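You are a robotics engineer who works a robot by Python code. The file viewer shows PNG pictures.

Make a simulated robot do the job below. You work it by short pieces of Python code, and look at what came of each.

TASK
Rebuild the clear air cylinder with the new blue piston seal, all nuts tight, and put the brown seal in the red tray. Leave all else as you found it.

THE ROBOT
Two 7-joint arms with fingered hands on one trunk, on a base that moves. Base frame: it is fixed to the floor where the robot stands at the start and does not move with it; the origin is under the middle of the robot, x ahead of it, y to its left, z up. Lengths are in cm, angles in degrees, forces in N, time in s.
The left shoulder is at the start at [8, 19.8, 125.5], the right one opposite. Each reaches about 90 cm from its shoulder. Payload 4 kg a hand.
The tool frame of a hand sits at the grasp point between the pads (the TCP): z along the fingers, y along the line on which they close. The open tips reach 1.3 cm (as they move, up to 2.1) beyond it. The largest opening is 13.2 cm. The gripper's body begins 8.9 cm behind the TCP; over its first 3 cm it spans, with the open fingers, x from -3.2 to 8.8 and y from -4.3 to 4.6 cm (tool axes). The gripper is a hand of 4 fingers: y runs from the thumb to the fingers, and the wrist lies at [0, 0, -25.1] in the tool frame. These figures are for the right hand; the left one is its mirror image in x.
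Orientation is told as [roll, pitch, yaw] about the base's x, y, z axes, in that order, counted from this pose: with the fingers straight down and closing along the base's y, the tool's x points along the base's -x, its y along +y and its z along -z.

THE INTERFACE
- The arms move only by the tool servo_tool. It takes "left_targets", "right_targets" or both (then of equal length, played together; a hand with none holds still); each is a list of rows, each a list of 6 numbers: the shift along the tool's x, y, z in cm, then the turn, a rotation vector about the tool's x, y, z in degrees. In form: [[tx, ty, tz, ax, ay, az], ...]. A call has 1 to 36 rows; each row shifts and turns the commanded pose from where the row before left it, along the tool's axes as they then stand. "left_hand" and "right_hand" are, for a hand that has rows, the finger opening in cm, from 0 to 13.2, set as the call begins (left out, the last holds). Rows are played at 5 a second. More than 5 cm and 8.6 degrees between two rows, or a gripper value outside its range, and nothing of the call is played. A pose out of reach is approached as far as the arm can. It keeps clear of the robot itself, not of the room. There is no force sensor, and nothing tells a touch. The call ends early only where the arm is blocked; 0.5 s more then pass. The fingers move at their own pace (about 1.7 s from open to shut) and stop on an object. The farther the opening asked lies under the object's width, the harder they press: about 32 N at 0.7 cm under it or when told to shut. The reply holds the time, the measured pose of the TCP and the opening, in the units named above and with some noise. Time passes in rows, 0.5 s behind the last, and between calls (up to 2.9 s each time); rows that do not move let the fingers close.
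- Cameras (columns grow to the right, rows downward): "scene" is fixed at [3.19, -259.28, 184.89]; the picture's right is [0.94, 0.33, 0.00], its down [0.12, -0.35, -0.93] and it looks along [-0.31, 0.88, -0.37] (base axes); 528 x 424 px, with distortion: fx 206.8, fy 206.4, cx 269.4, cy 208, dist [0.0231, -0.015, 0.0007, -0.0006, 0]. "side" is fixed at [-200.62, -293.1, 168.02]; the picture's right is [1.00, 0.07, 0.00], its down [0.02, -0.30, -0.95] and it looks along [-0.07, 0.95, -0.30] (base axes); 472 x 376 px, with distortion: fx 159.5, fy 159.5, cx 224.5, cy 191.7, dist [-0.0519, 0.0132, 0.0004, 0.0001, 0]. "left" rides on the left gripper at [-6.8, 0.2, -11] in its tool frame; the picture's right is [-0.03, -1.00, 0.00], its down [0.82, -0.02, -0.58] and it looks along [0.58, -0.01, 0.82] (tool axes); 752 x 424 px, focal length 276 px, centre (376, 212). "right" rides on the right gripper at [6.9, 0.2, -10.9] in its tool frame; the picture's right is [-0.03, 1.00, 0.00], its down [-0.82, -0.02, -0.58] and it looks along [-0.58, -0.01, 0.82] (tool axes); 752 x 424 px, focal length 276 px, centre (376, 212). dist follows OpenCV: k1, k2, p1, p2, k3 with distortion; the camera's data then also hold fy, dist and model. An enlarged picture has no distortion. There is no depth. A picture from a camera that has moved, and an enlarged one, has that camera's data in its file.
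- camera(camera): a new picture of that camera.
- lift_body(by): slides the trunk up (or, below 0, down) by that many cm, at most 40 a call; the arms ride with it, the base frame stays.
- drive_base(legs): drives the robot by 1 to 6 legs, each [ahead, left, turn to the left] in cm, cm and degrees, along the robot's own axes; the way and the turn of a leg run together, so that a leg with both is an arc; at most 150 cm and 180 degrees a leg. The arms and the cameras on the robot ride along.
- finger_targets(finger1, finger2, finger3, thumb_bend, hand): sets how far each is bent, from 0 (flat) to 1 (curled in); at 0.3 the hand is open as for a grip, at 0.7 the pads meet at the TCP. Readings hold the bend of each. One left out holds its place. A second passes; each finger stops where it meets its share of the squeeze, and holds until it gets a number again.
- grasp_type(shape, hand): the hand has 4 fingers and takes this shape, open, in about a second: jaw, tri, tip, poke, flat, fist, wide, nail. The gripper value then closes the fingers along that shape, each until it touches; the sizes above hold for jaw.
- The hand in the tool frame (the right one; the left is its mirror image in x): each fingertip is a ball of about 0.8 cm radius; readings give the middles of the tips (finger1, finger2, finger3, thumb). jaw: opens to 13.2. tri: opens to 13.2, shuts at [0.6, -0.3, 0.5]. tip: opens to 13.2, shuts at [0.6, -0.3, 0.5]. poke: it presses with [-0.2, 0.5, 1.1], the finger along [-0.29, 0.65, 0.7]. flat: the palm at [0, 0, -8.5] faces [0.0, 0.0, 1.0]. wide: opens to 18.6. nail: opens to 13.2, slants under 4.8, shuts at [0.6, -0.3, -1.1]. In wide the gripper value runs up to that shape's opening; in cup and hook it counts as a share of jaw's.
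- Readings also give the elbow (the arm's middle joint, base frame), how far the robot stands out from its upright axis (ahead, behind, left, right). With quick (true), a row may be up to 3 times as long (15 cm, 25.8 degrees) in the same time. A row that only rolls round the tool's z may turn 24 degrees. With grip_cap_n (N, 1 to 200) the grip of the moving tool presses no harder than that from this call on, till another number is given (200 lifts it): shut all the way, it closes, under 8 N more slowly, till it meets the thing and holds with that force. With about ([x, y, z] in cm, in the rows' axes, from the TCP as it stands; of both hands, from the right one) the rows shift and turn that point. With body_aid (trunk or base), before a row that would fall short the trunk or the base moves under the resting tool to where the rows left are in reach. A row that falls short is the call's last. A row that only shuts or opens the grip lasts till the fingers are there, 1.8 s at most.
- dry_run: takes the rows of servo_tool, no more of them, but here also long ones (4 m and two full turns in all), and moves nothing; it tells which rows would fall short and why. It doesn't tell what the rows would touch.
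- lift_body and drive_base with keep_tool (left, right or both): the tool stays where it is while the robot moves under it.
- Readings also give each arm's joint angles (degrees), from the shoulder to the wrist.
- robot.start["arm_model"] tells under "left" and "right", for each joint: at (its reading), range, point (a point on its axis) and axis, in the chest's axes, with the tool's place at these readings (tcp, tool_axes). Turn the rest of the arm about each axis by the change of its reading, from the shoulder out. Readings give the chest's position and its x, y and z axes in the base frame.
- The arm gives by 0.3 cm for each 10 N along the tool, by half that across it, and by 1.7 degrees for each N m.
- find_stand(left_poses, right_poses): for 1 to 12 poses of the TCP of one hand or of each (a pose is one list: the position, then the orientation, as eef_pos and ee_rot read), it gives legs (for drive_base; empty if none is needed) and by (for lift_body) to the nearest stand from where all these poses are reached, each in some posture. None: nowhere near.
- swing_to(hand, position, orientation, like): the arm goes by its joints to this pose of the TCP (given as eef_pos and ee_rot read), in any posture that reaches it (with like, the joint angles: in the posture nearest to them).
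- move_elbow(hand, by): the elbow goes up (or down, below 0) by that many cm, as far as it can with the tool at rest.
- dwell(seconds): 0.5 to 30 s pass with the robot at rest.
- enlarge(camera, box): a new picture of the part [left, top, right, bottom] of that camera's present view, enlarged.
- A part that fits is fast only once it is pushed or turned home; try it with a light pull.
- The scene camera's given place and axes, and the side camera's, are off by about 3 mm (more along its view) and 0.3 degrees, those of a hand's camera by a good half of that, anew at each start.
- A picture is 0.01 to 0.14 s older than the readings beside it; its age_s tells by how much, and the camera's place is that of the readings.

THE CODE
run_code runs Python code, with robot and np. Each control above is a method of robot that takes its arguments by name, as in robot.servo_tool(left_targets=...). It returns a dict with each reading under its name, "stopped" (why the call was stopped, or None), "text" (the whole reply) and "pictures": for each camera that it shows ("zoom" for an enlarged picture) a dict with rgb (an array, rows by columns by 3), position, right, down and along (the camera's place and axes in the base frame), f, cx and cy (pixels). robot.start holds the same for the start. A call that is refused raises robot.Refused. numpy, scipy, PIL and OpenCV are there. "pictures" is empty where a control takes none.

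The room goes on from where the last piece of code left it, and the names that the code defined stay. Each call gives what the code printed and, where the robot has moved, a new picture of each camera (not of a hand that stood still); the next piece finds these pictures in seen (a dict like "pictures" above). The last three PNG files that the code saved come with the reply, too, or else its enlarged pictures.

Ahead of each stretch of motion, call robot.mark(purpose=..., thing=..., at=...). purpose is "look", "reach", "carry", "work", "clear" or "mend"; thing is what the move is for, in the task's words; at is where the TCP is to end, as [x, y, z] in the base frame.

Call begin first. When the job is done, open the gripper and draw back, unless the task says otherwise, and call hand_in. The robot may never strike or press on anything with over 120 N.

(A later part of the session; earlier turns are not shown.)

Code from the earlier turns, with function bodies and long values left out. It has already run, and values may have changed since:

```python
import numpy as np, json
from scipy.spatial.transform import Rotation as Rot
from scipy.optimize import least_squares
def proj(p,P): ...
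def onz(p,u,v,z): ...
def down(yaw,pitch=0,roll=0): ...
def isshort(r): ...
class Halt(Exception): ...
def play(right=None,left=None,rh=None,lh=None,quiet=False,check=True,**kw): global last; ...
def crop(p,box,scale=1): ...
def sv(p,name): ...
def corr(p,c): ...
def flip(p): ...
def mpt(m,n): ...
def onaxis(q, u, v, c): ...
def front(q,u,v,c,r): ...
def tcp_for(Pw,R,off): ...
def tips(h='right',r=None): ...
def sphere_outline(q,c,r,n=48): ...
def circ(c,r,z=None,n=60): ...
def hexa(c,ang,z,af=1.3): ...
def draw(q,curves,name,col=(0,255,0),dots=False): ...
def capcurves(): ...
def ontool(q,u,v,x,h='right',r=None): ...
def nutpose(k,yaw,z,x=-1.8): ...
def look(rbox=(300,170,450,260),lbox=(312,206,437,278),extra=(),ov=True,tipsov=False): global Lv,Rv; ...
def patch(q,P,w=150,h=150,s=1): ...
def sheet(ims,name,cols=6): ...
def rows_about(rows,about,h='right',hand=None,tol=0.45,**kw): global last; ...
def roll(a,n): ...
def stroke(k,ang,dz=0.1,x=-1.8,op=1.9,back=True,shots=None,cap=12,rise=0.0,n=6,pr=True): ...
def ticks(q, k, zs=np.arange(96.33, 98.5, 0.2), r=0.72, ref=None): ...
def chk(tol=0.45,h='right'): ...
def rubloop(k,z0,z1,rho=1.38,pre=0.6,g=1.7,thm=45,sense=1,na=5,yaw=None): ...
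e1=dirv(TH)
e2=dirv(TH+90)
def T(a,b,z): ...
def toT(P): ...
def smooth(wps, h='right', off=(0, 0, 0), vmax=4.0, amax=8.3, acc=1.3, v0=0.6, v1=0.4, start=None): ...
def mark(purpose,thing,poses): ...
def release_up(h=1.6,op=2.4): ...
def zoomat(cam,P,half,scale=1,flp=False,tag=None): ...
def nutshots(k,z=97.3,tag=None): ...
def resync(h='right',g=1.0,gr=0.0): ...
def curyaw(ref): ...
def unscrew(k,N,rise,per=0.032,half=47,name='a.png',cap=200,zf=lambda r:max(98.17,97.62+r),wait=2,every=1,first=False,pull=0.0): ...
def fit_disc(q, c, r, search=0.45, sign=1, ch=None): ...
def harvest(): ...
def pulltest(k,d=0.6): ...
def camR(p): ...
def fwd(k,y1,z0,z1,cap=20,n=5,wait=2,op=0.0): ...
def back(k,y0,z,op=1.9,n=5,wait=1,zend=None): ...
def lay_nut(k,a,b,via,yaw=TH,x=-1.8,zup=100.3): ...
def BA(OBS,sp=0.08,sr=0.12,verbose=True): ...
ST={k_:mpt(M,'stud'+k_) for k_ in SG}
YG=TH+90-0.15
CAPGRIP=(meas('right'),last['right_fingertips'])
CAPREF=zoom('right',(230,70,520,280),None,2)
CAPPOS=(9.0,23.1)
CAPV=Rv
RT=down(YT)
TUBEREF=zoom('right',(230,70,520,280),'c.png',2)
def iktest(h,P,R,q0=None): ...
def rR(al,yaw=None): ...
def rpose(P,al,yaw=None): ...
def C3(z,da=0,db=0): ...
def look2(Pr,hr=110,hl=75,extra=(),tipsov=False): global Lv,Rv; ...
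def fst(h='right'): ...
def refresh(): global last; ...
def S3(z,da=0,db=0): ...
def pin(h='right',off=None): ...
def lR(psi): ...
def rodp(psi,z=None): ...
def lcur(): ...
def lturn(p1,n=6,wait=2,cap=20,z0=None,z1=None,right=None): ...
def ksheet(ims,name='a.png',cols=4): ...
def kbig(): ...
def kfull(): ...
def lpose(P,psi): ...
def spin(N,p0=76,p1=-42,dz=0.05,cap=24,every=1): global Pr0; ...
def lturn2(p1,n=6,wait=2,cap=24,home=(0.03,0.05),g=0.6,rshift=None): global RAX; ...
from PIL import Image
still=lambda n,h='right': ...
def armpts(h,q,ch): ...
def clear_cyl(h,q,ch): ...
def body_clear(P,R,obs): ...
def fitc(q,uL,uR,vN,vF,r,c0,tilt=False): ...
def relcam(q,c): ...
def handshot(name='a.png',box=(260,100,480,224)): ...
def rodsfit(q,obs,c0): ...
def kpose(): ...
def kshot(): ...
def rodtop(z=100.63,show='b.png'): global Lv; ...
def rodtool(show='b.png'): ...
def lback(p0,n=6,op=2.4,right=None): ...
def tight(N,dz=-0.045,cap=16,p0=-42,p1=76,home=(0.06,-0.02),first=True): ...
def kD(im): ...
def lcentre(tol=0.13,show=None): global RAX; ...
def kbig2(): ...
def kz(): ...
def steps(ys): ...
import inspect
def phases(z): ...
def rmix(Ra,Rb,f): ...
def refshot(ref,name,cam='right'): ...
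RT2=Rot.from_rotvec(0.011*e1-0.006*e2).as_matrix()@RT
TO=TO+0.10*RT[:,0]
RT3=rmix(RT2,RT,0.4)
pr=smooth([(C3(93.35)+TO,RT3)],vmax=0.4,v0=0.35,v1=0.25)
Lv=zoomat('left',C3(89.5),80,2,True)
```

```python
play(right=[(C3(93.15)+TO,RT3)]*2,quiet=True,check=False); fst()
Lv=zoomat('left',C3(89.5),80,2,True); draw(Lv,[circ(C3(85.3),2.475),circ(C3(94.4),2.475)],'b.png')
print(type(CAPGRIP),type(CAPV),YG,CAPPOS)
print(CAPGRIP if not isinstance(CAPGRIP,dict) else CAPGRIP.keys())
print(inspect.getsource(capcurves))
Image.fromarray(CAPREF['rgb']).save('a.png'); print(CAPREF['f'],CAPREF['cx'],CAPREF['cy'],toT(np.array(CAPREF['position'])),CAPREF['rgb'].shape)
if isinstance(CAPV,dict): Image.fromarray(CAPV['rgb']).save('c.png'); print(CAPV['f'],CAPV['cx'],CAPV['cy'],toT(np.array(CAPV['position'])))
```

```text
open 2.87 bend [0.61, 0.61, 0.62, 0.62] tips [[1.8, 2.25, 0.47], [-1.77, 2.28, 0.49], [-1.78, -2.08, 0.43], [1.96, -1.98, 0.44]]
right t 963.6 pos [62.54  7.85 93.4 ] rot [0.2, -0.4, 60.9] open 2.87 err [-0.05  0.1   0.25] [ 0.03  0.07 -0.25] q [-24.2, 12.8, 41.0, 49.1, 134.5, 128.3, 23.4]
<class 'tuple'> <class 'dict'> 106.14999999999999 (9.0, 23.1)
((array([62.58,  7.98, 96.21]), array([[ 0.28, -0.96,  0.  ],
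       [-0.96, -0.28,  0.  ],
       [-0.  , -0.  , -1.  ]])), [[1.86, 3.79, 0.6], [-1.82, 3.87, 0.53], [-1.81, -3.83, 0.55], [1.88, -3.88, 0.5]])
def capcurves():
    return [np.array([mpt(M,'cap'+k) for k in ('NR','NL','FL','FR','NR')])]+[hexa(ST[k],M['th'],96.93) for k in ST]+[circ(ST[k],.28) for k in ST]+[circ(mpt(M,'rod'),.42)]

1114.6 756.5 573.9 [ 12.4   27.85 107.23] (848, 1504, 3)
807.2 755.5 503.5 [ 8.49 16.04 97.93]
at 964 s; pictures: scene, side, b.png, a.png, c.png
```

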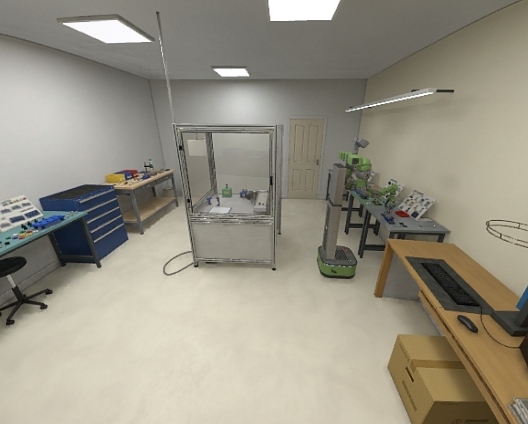

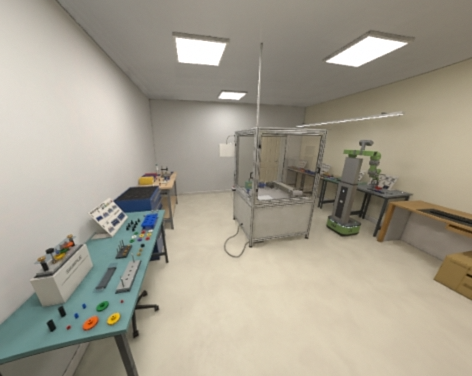

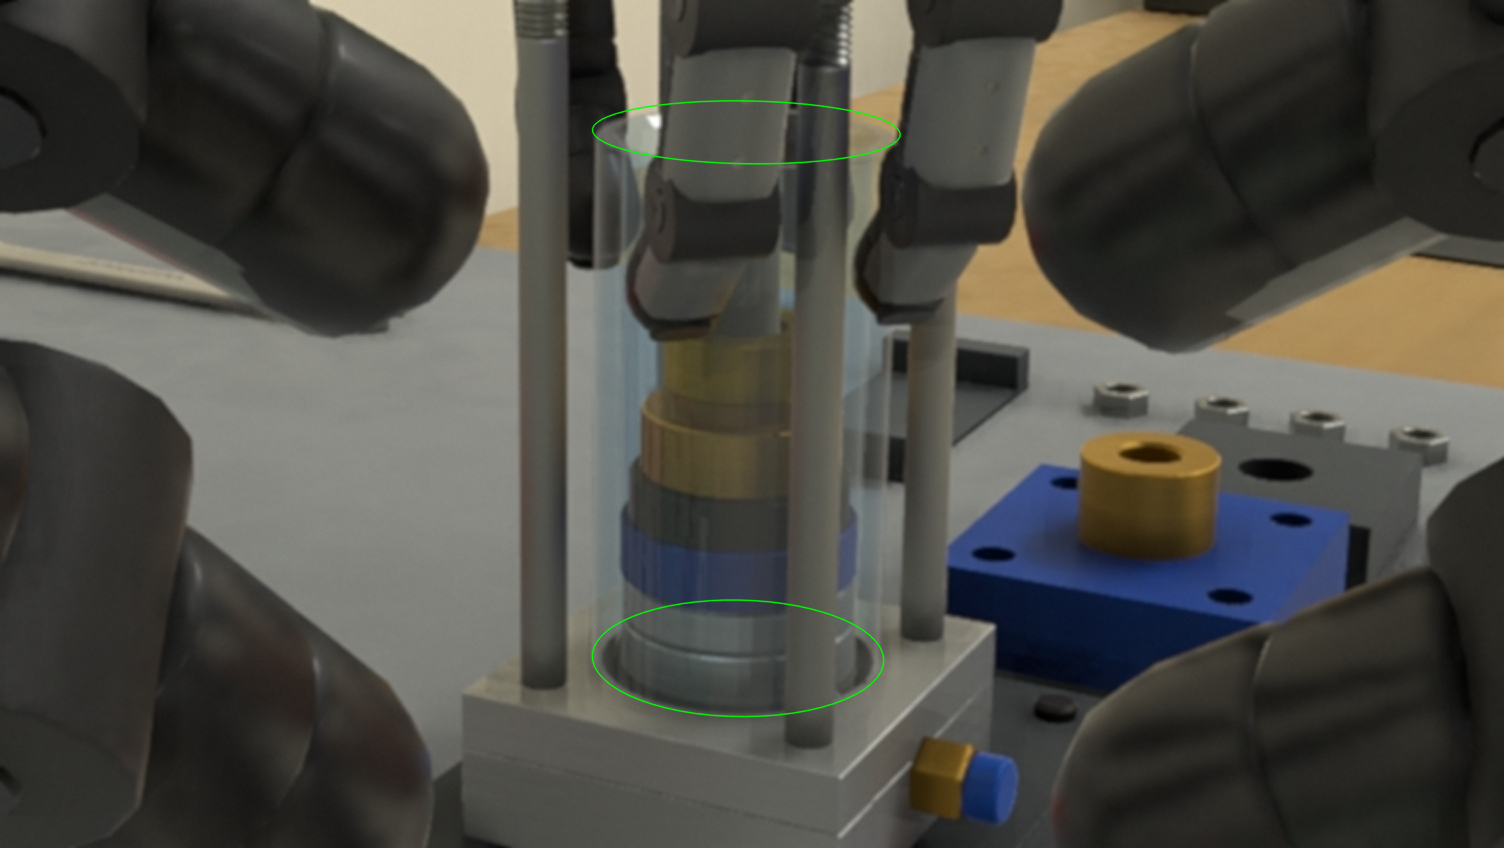

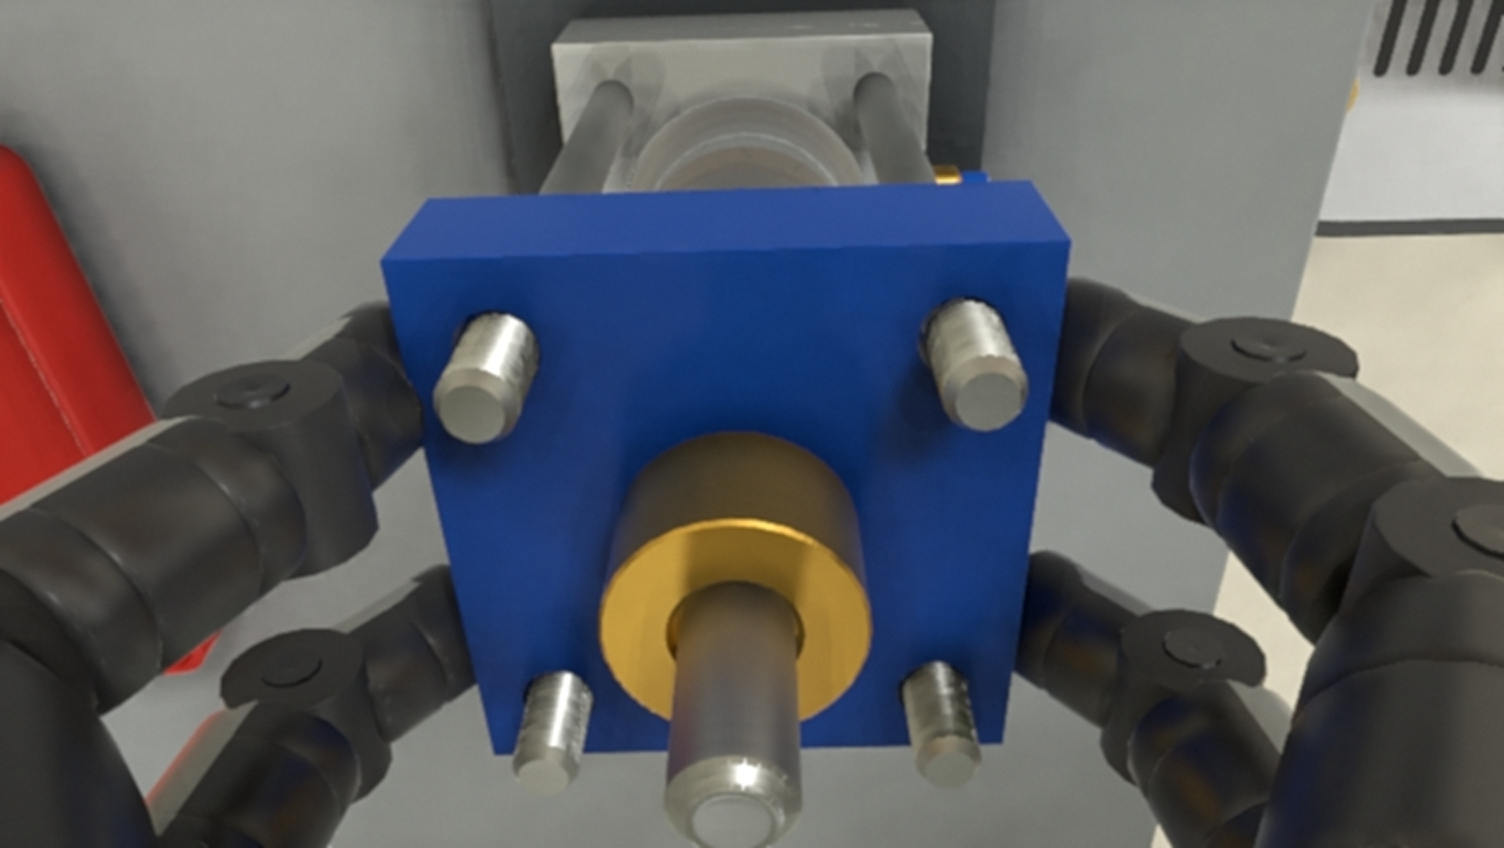

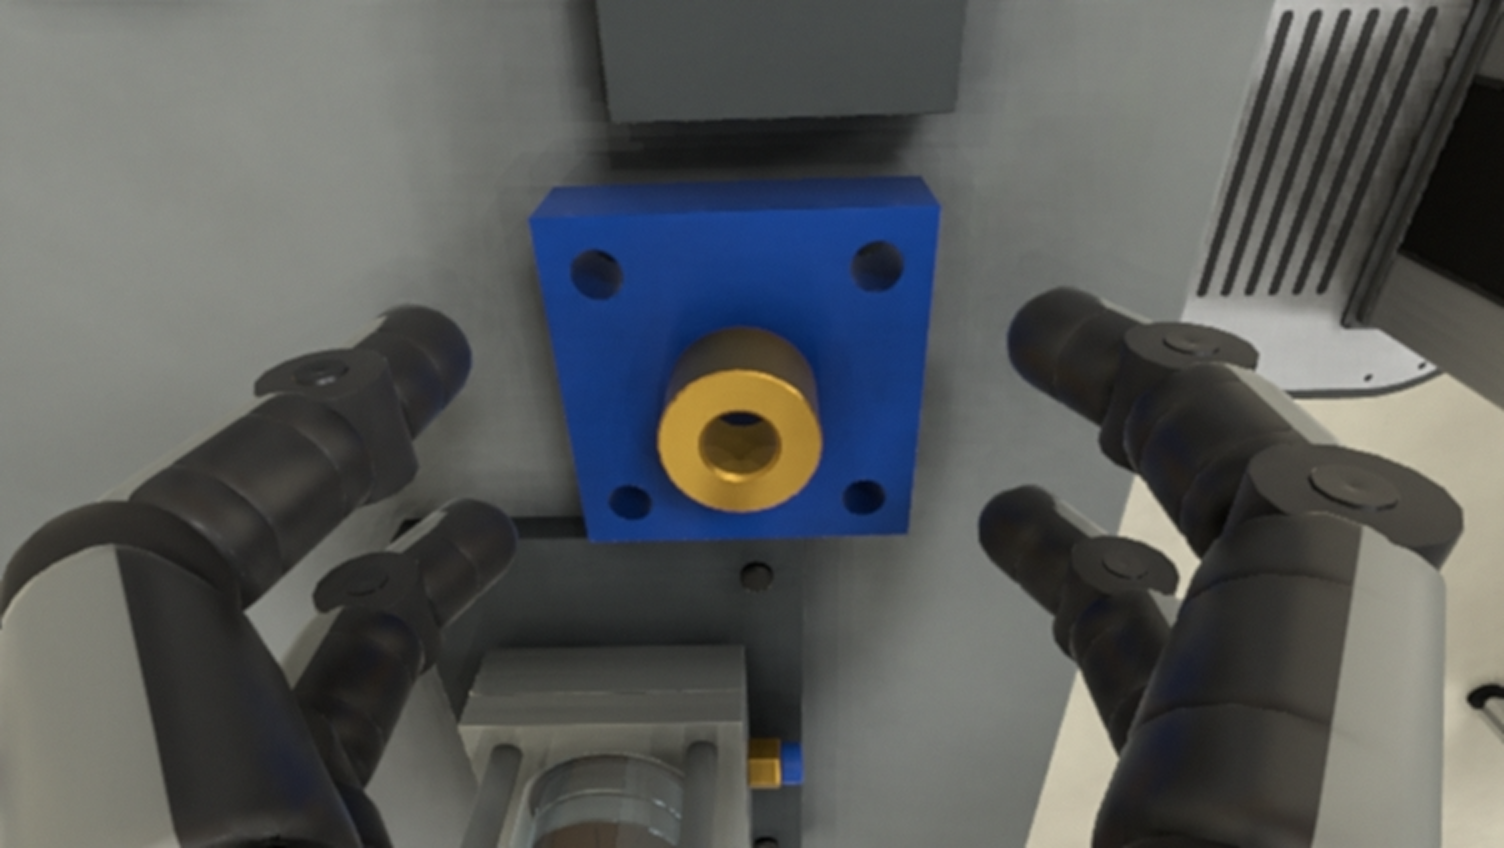

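```python
RG=down(YG,0)
pr=[(C3(93.4)+TO,RT3)]*2
pr+=smooth([(C3(99.5)+TO,RT),(C3(102.8,-0.2,-0.6),rmix(RT,RG,.05)),(T(10.6,28,102.3),rmix(RT,RG,.55)),(T(9.15,23.6,95),rmix(RT,RG,.97)),(T(*CAPPOS,87.1),RG)],start=pr[-1])
print([tuple(toT(P).round(1).tolist()) for P,R in pr])
mark('reach','blue cap',pr)
play(right=pr,rh=8.5)
z=refshot(CAPV,'a.png')
Lv=zoomat('left',C3(92),110,2,True); draw(Lv,[np.array([C3(85),C3(104)])],'b.png')
```

```text
[(12.8, 34.5, 93.4), (12.8, 34.5, 93.4), (12.8, 34.5, 94.6), (12.8, 34.5, 97.0), (12.8, 34.5, 100.6), (12.3, 33.6, 102.8), (11.6, 31.4, 102.7), (10.9, 28.8, 102.4), (10.1, 26.6, 101.3), (9.5, 24.6, 98.1), (9.1, 23.5, 94.6), (9.1, 23.3, 91.6), (9.0, 23.1, 89.4), (9.0, 23.1, 87.9), (9.0, 23.1, 87.1)]
right t 967.1 pos [62.07 -4.31 86.98] rot [0.2, 0.0, 106.1] open 8.29 err [-0.08 -0.01 -0.12] [-0.06  0.19 -0.05] q [-12.3, -8.2, 54.5, 48.5, 141.1, 116.6, -26.8]
807.2 755.5 503.5
at 967 s; pictures: scene, right, side, a.png, b.png
```

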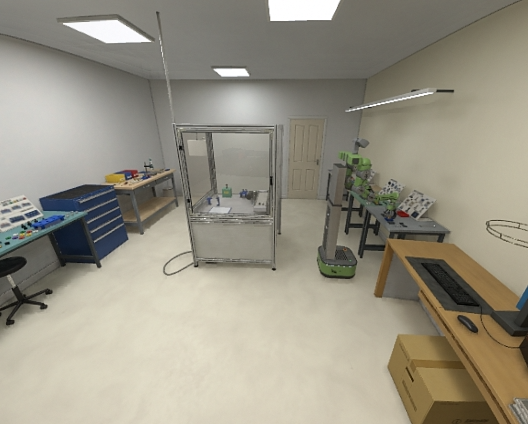

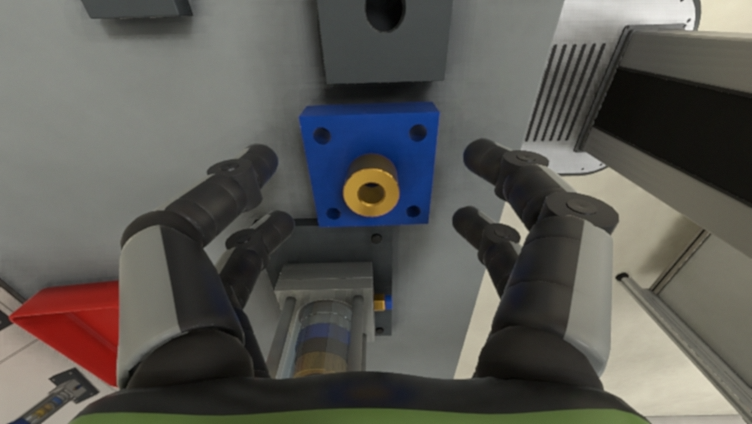

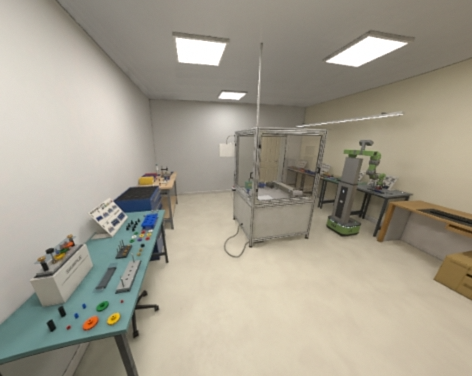

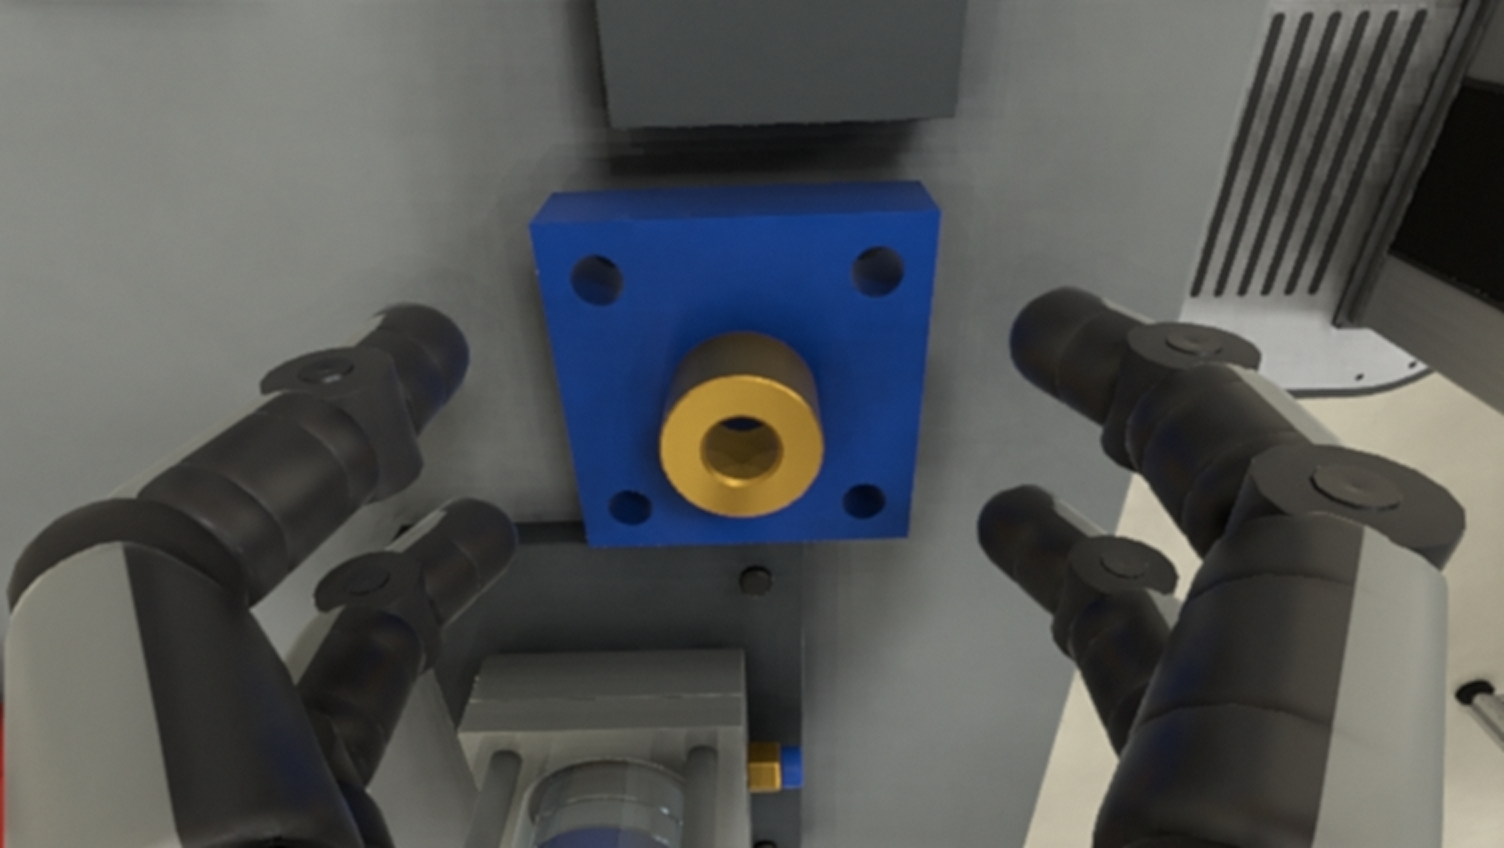

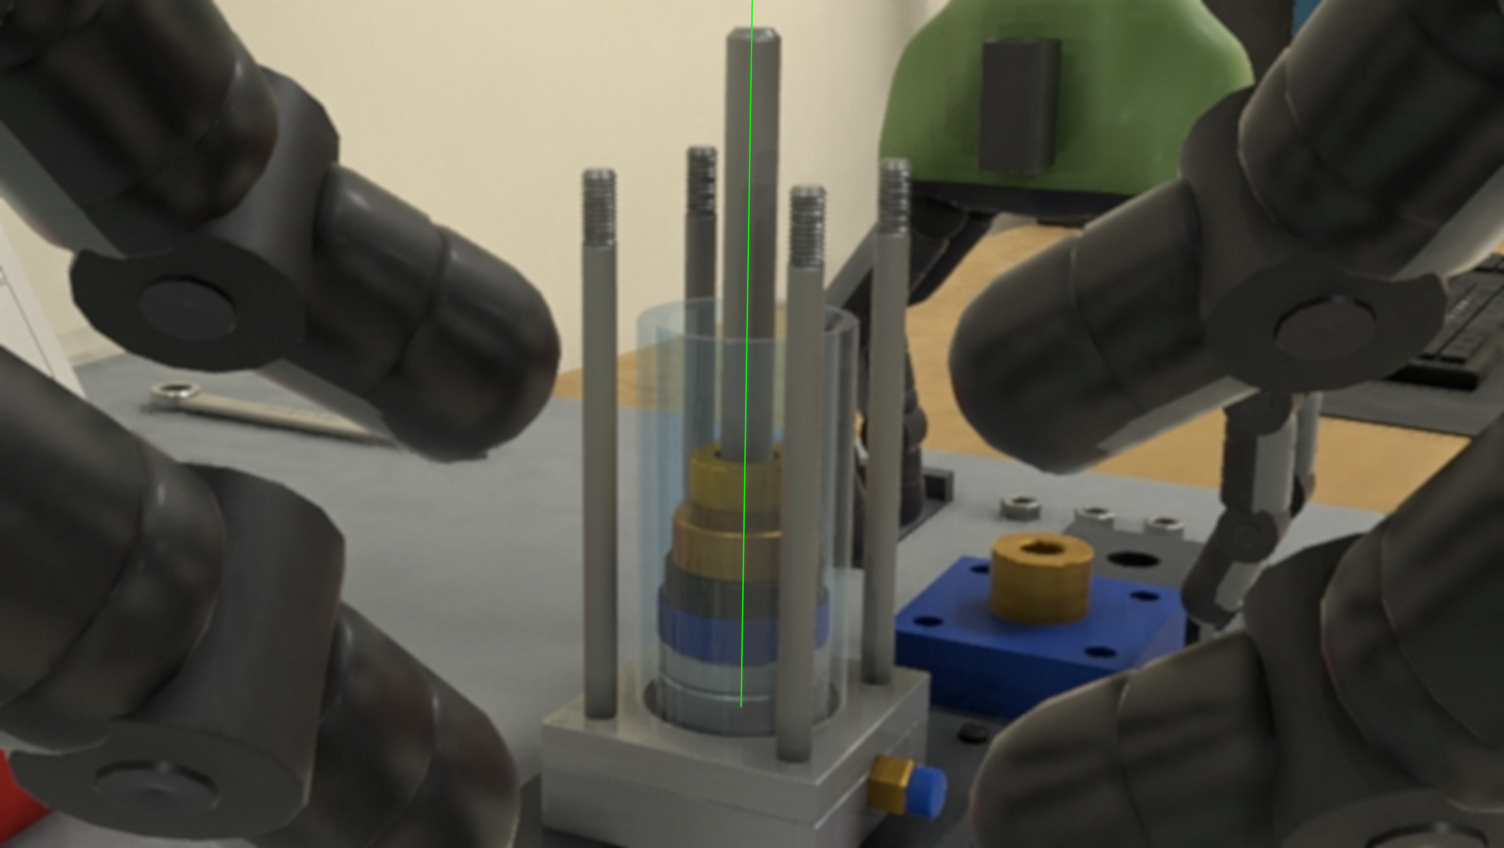

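```python
CP=T(9.0,23.15,84.2)
pr=smooth([(CP,RG)],vmax=1.5)
mark('reach','blue cap',pr)
play(right=pr,quiet=True,check=False)
play(right=still(5),rh=0.0,grip_cap_n=30,quiet=True,check=False); fst()
z=refshot(CAPREF,'a.png')
```

```text
open 6.13 bend [0.52, 0.52, 0.51, 0.51] tips [[1.78, 3.8, 0.55], [-1.73, 3.83, 0.55], [-1.83, -3.93, 0.52], [1.97, -3.93, 0.51]]
right t 970.9 pos [62.24 -4.04 84.19] rot [0.2, 0.0, 106.1] open 6.13 err [ 0.1   0.21 -0.01] [-0.06  0.19 -0.05] q [-12.4, -5.9, 49.4, 47.4, 144.1, 110.9, -23.8]
1114.6 756.5 573.9
at 971 s; pictures: scene, right, side, a.png
```

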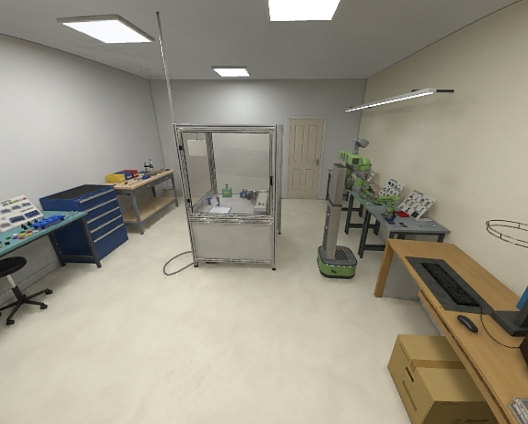

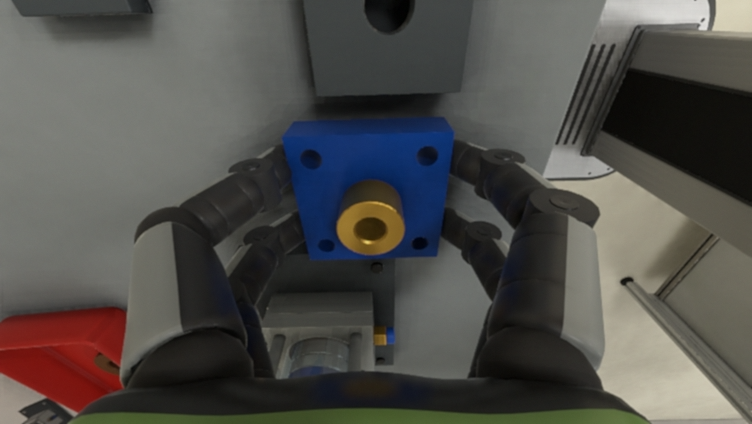

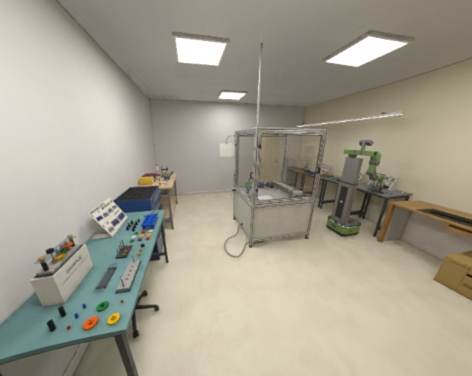

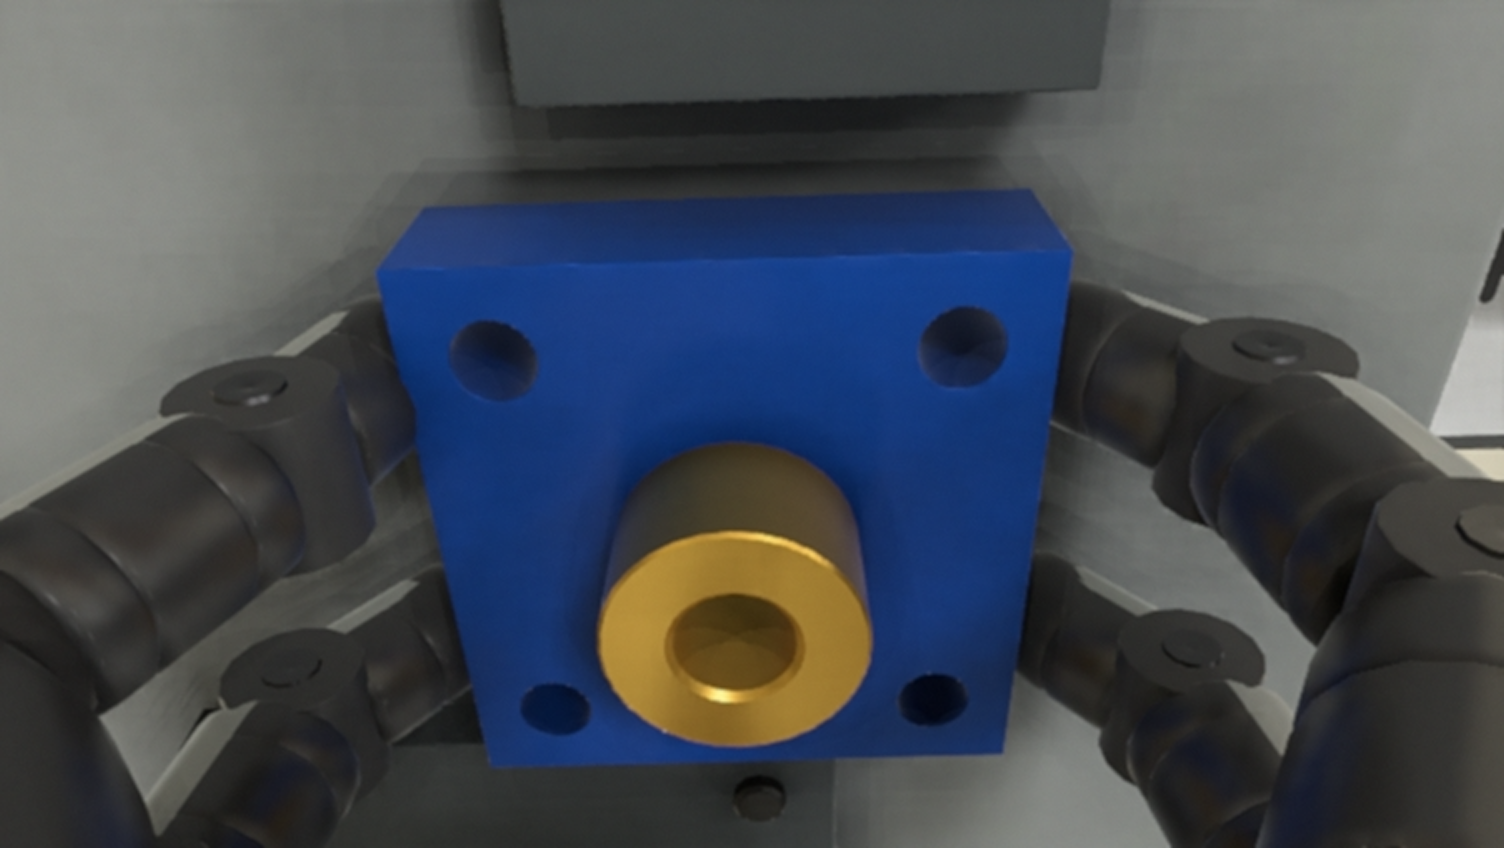

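```python
CO=CAPGRIP[0][0]-C3(96.21); print(CO@e1,CO@e2)
CO=0.05*e1+0.08*e2
pr=smooth([(T(9,23.15,89),RG),(T(9.2,23.6,99),RG),(T(10.4,27.6,104.4),RG),(C3(104.6,-0.4,-1.2)+CO,RG),(C3(103.7)+CO,RG)])
print([tuple(toT(P).round(1).tolist()) for P,R in pr])
mark('carry','blue cap',[(C3(96.2),RG)])
play(right=pr,quiet=True); fst()
z=refshot(CAPREF,'a.png')
Lv=zoomat('left',C3(100),90,2,True); draw(Lv,[np.array([C3(94),C3(106)])]+[np.array([np.r_[ST[k][:2],96],np.r_[ST[k][:2],104]]) for k in ST],'b.png')
```

```text
0.14602623479005092 0.08588068397125279
[(9.0, 23.2, 85.4), (9.0, 23.2, 87.8), (9.0, 23.2, 91.4), (9.1, 23.3, 95.2), (9.2, 23.6, 99.1), (9.7, 25.2, 102.6), (10.5, 28.0, 104.4), (11.4, 30.8, 104.6), (12.2, 32.9, 104.6), (12.6, 34.2, 104.2), (12.8, 34.8, 103.7)]
open 6.08 bend [0.52, 0.52, 0.51, 0.51] tips [[1.78, 3.8, 0.55], [-1.73, 3.83, 0.55], [-1.83, -3.93, 0.52], [1.97, -3.93, 0.51]]
right t 974.0 pos [ 62.59   7.99 103.65] rot [0.2, 0.0, 106.1] open 6.08 err [ 0.1   0.04 -0.05] [-0.06  0.19 -0.05] q [-24.5, 10.7, 63.9, 36.2, 123.1, 144.0, -32.6]
1114.6 756.5 573.9
at 974 s; pictures: scene, right, side, a.png, b.png
```

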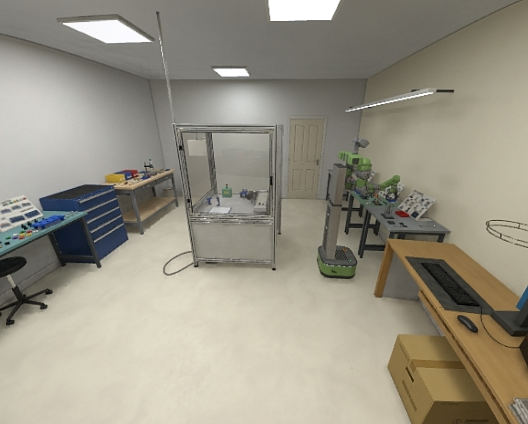

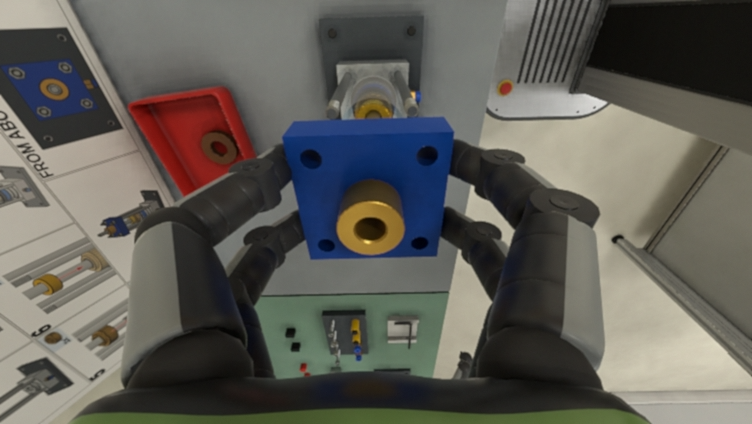

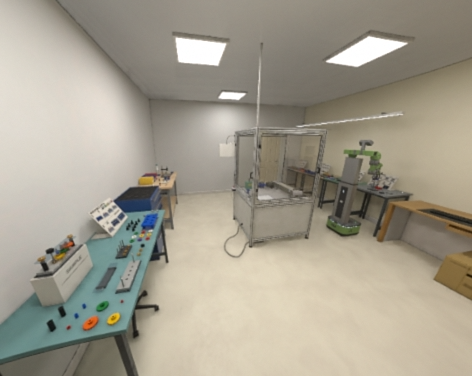

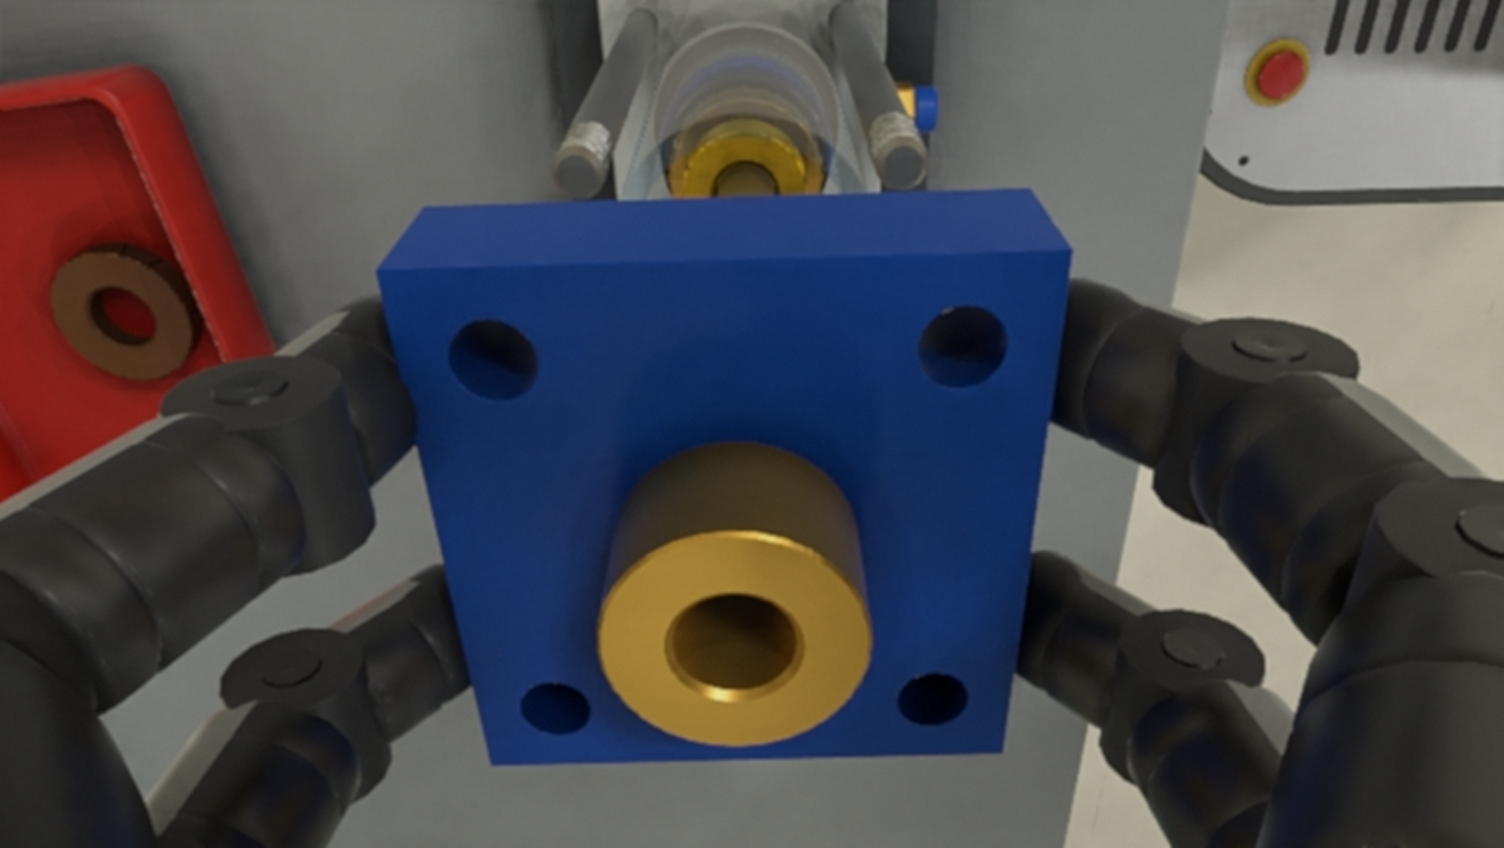

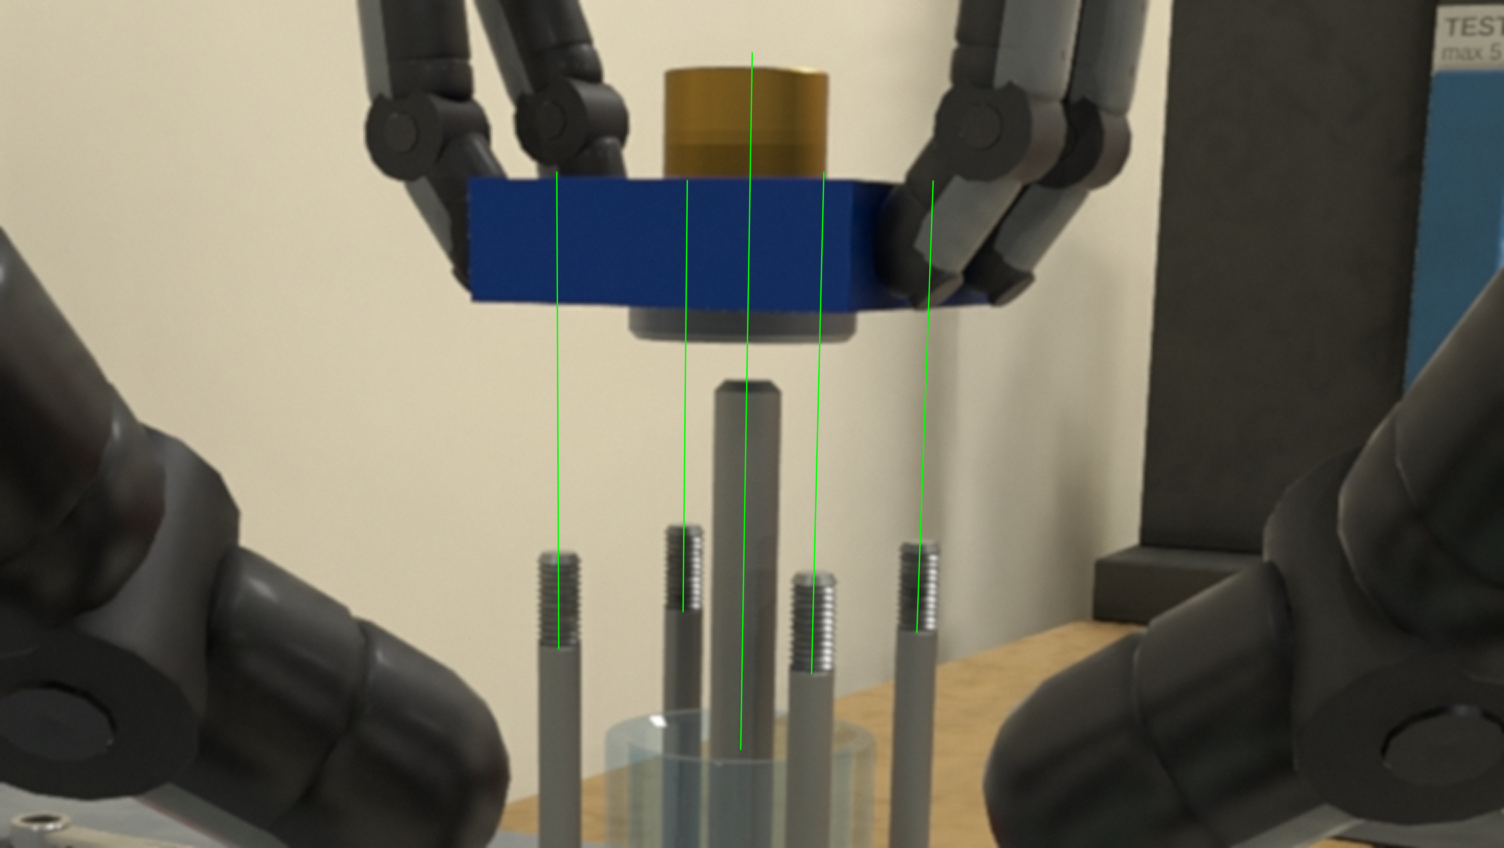

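```python
def capfit(q,holes,z0):
    # holes: pixel centres in order FR,NR,FL,NL
    rel=np.array([[2.41,-2.41],[-2.41,-2.41],[2.41,2.41],[-2.41,2.41]])
    def pts(x):
        c,s=np.cos(np.radians(x[3])),np.sin(np.radians(x[3])); r=rel@np.array([[c,s],[-s,c]])
        return np.array([C3(x[2],x[0]+a,x[1]+b) for a,b in r])
    s=least_squares(lambda x:(proj(q,pts(x))-np.array(holes)).ravel(),[0,0,z0,0]); return s.x.round(2),s.fun.round(1)
print(capfit(z,[(493.5,359.5),(963,346),(555.5,708),(933,699)],103.9))
print('studs',[ (toT(onz(z,u,v,97.75))-toT(C3(0)))[:2].round(2) for u,v in [(579,178),(904,166)]])
print('ref cap',capfit(CAPREF,[(495.5,351),(962,337),(558,697),(933,687)],96.35))
print('ref studs',[ (toT(onz(CAPREF,u,v,97.75))-toT(C3(0)))[:2].round(2) for u,v in [(474,414),(990,401),(543,775),(950,768)]])
print([(k,(toT(np.r_[ST[k][:2],0])-toT(C3(0)))[:2].round(2)) for k in ST])
```

```text
(array([  0.03,   0.06, 103.76,   0.14]), array([ 0.3, -0.3, -0.2, -0.1,  0.1,  0.5, -0.2,  0. ]))
studs [array([ 2.29, -2.47]), array([-2.46, -2.51])]
ref cap (array([ 0.13,  0.31, 96.42,  0.25]), array([ 0.8, -1. , -1.3, -0.7,  0.7,  0.4, -0.1,  1.7]))
ref studs [array([ 2.52, -2.03]), array([-2.35, -2.04]), array([2.54, 2.78]), array([-2.33,  2.79])]
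[('NR', array([-2.42, -2.4 ])), ('NL', array([-2.4 ,  2.42])), ('FR', array([ 2.4 , -2.42])), ('FL', array([2.42, 2.4 ]))]
at 974 s; pictures: none, as the robot has not moved
```

```python
CO=CO-0.05*e1-0.12*e2
pr=smooth([(C3(103.3)+CO,RG),(C3(100.0)+CO,RG)],vmax=0.7,v0=0.4)
play(right=pr,quiet=True); fst()
z=refshot(CAPREF,'a.png')
Lv=zoomat('left',C3(98.5),75,2,True); draw(Lv,[np.array([C3(94),C3(106)])],'b.png')
```

```text
open 6.08 bend [0.52, 0.52, 0.51, 0.51] tips [[1.78, 3.8, 0.55], [-1.73, 3.83, 0.55], [-1.83, -3.93, 0.52], [1.97, -3.93, 0.51]]
right t 975.5 pos [62.63  7.82 99.94] rot [0.2, 0.0, 106.1] open 6.08 err [ 0.15  0.   -0.06] [-0.06  0.19 -0.05] q [-24.4, 10.3, 57.5, 40.1, 127.6, 138.0, -28.2]
1114.6 756.5 573.9
at 976 s; pictures: scene, right, side, a.png, b.png
```

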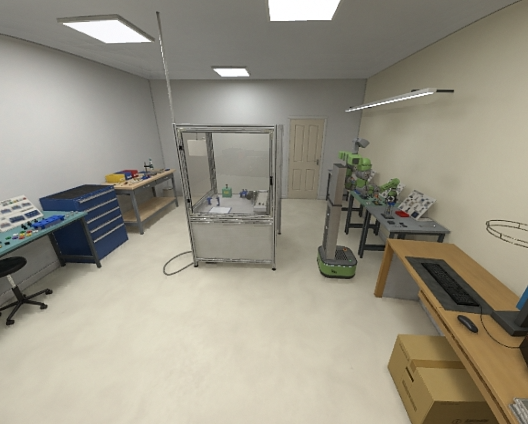

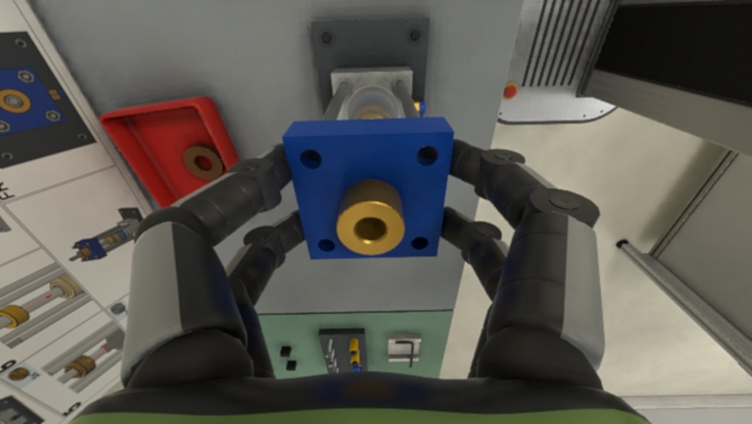

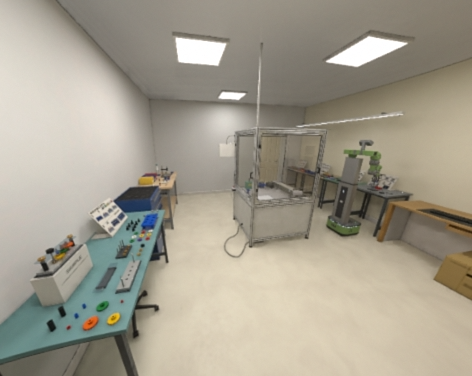

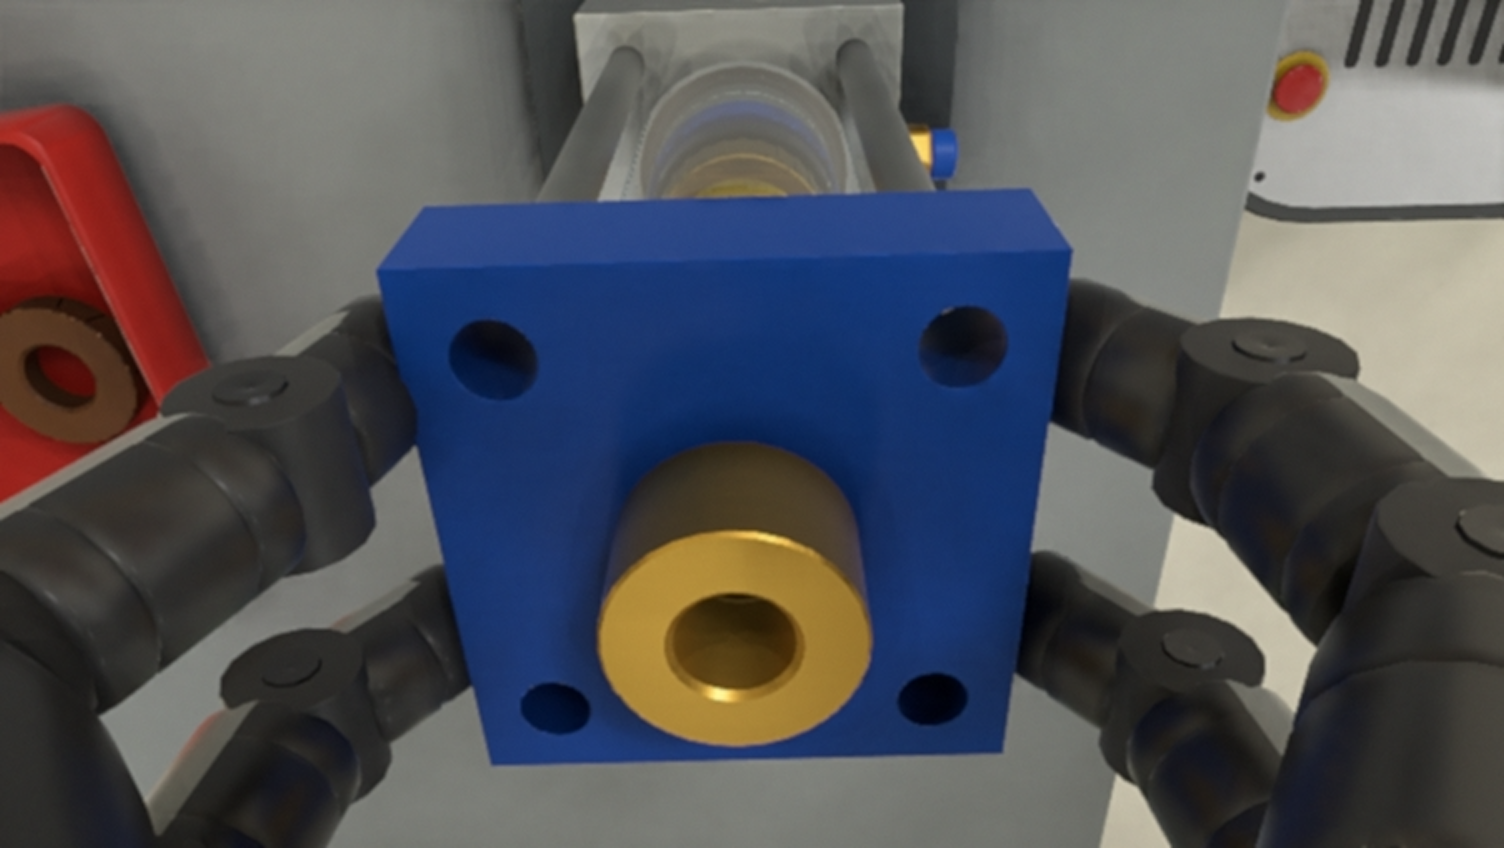

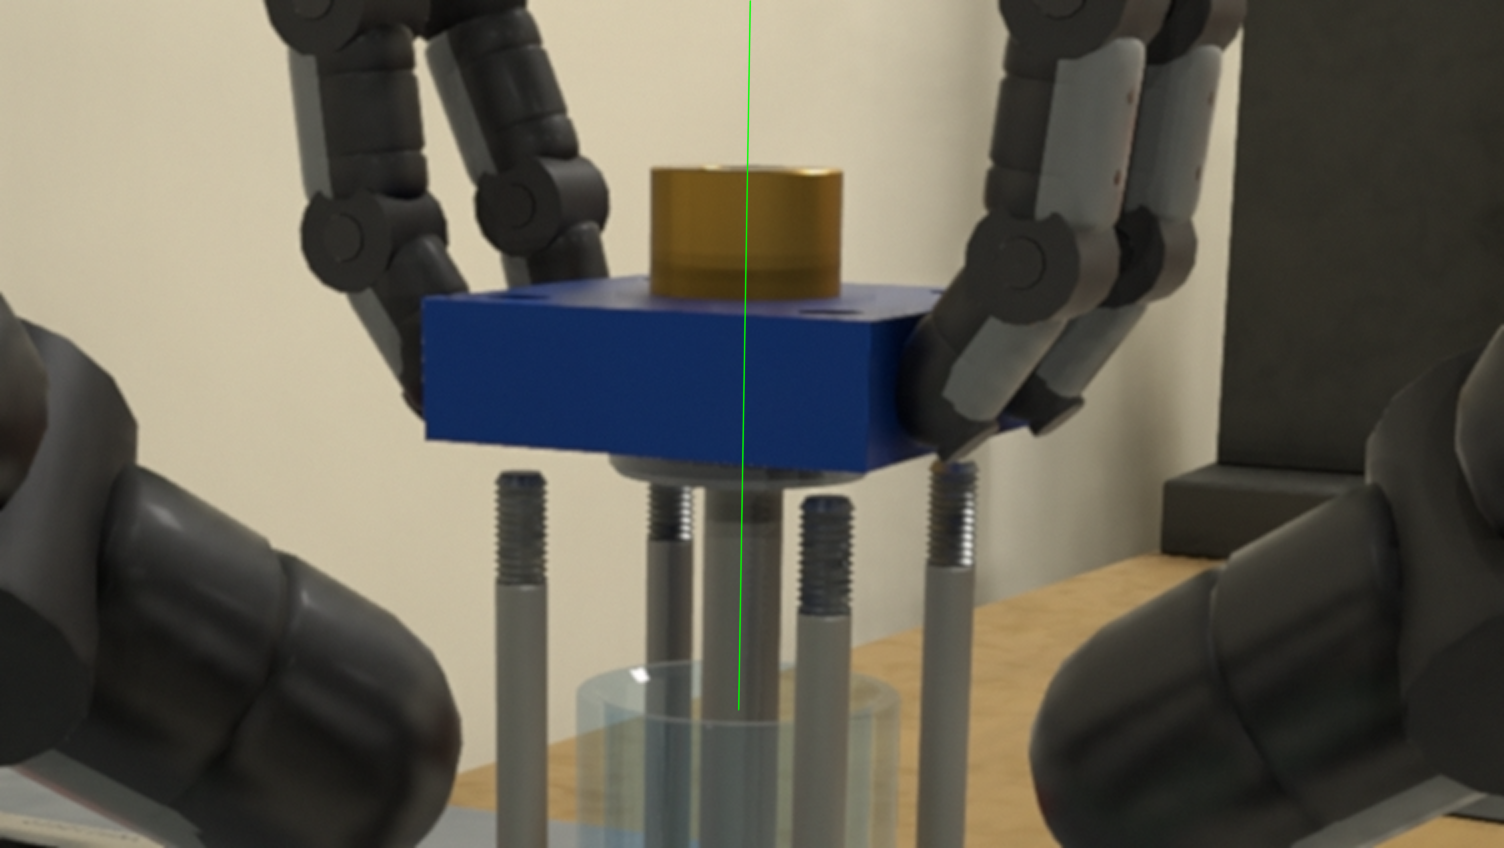

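```python
pr=smooth([(C3(98.9)+CO,RG)],vmax=0.3,v0=0.3,v1=0.3)
play(right=pr,quiet=True,check=False); fst()
z=refshot(CAPREF,'a.png')
Lv=zoomat('left',C3(97.5),75,2,True); draw(Lv,[np.array([C3(94),C3(106)])],'b.png')
```

```text
open 6.08 bend [0.52, 0.52, 0.51, 0.51] tips [[1.78, 3.8, 0.55], [-1.73, 3.83, 0.55], [-1.83, -3.93, 0.52], [1.97, -3.93, 0.51]]
right t 976.8 pos [62.41  7.94 98.7 ] rot [0.2, 0.0, 106.1] open 6.08 err [-0.07  0.12 -0.2 ] [-0.06  0.19 -0.05] q [-24.4, 10.2, 55.5, 41.0, 129.0, 136.0, -26.8]
1114.6 756.5 573.9
at 977 s; pictures: scene, right, side, a.png, b.png
```

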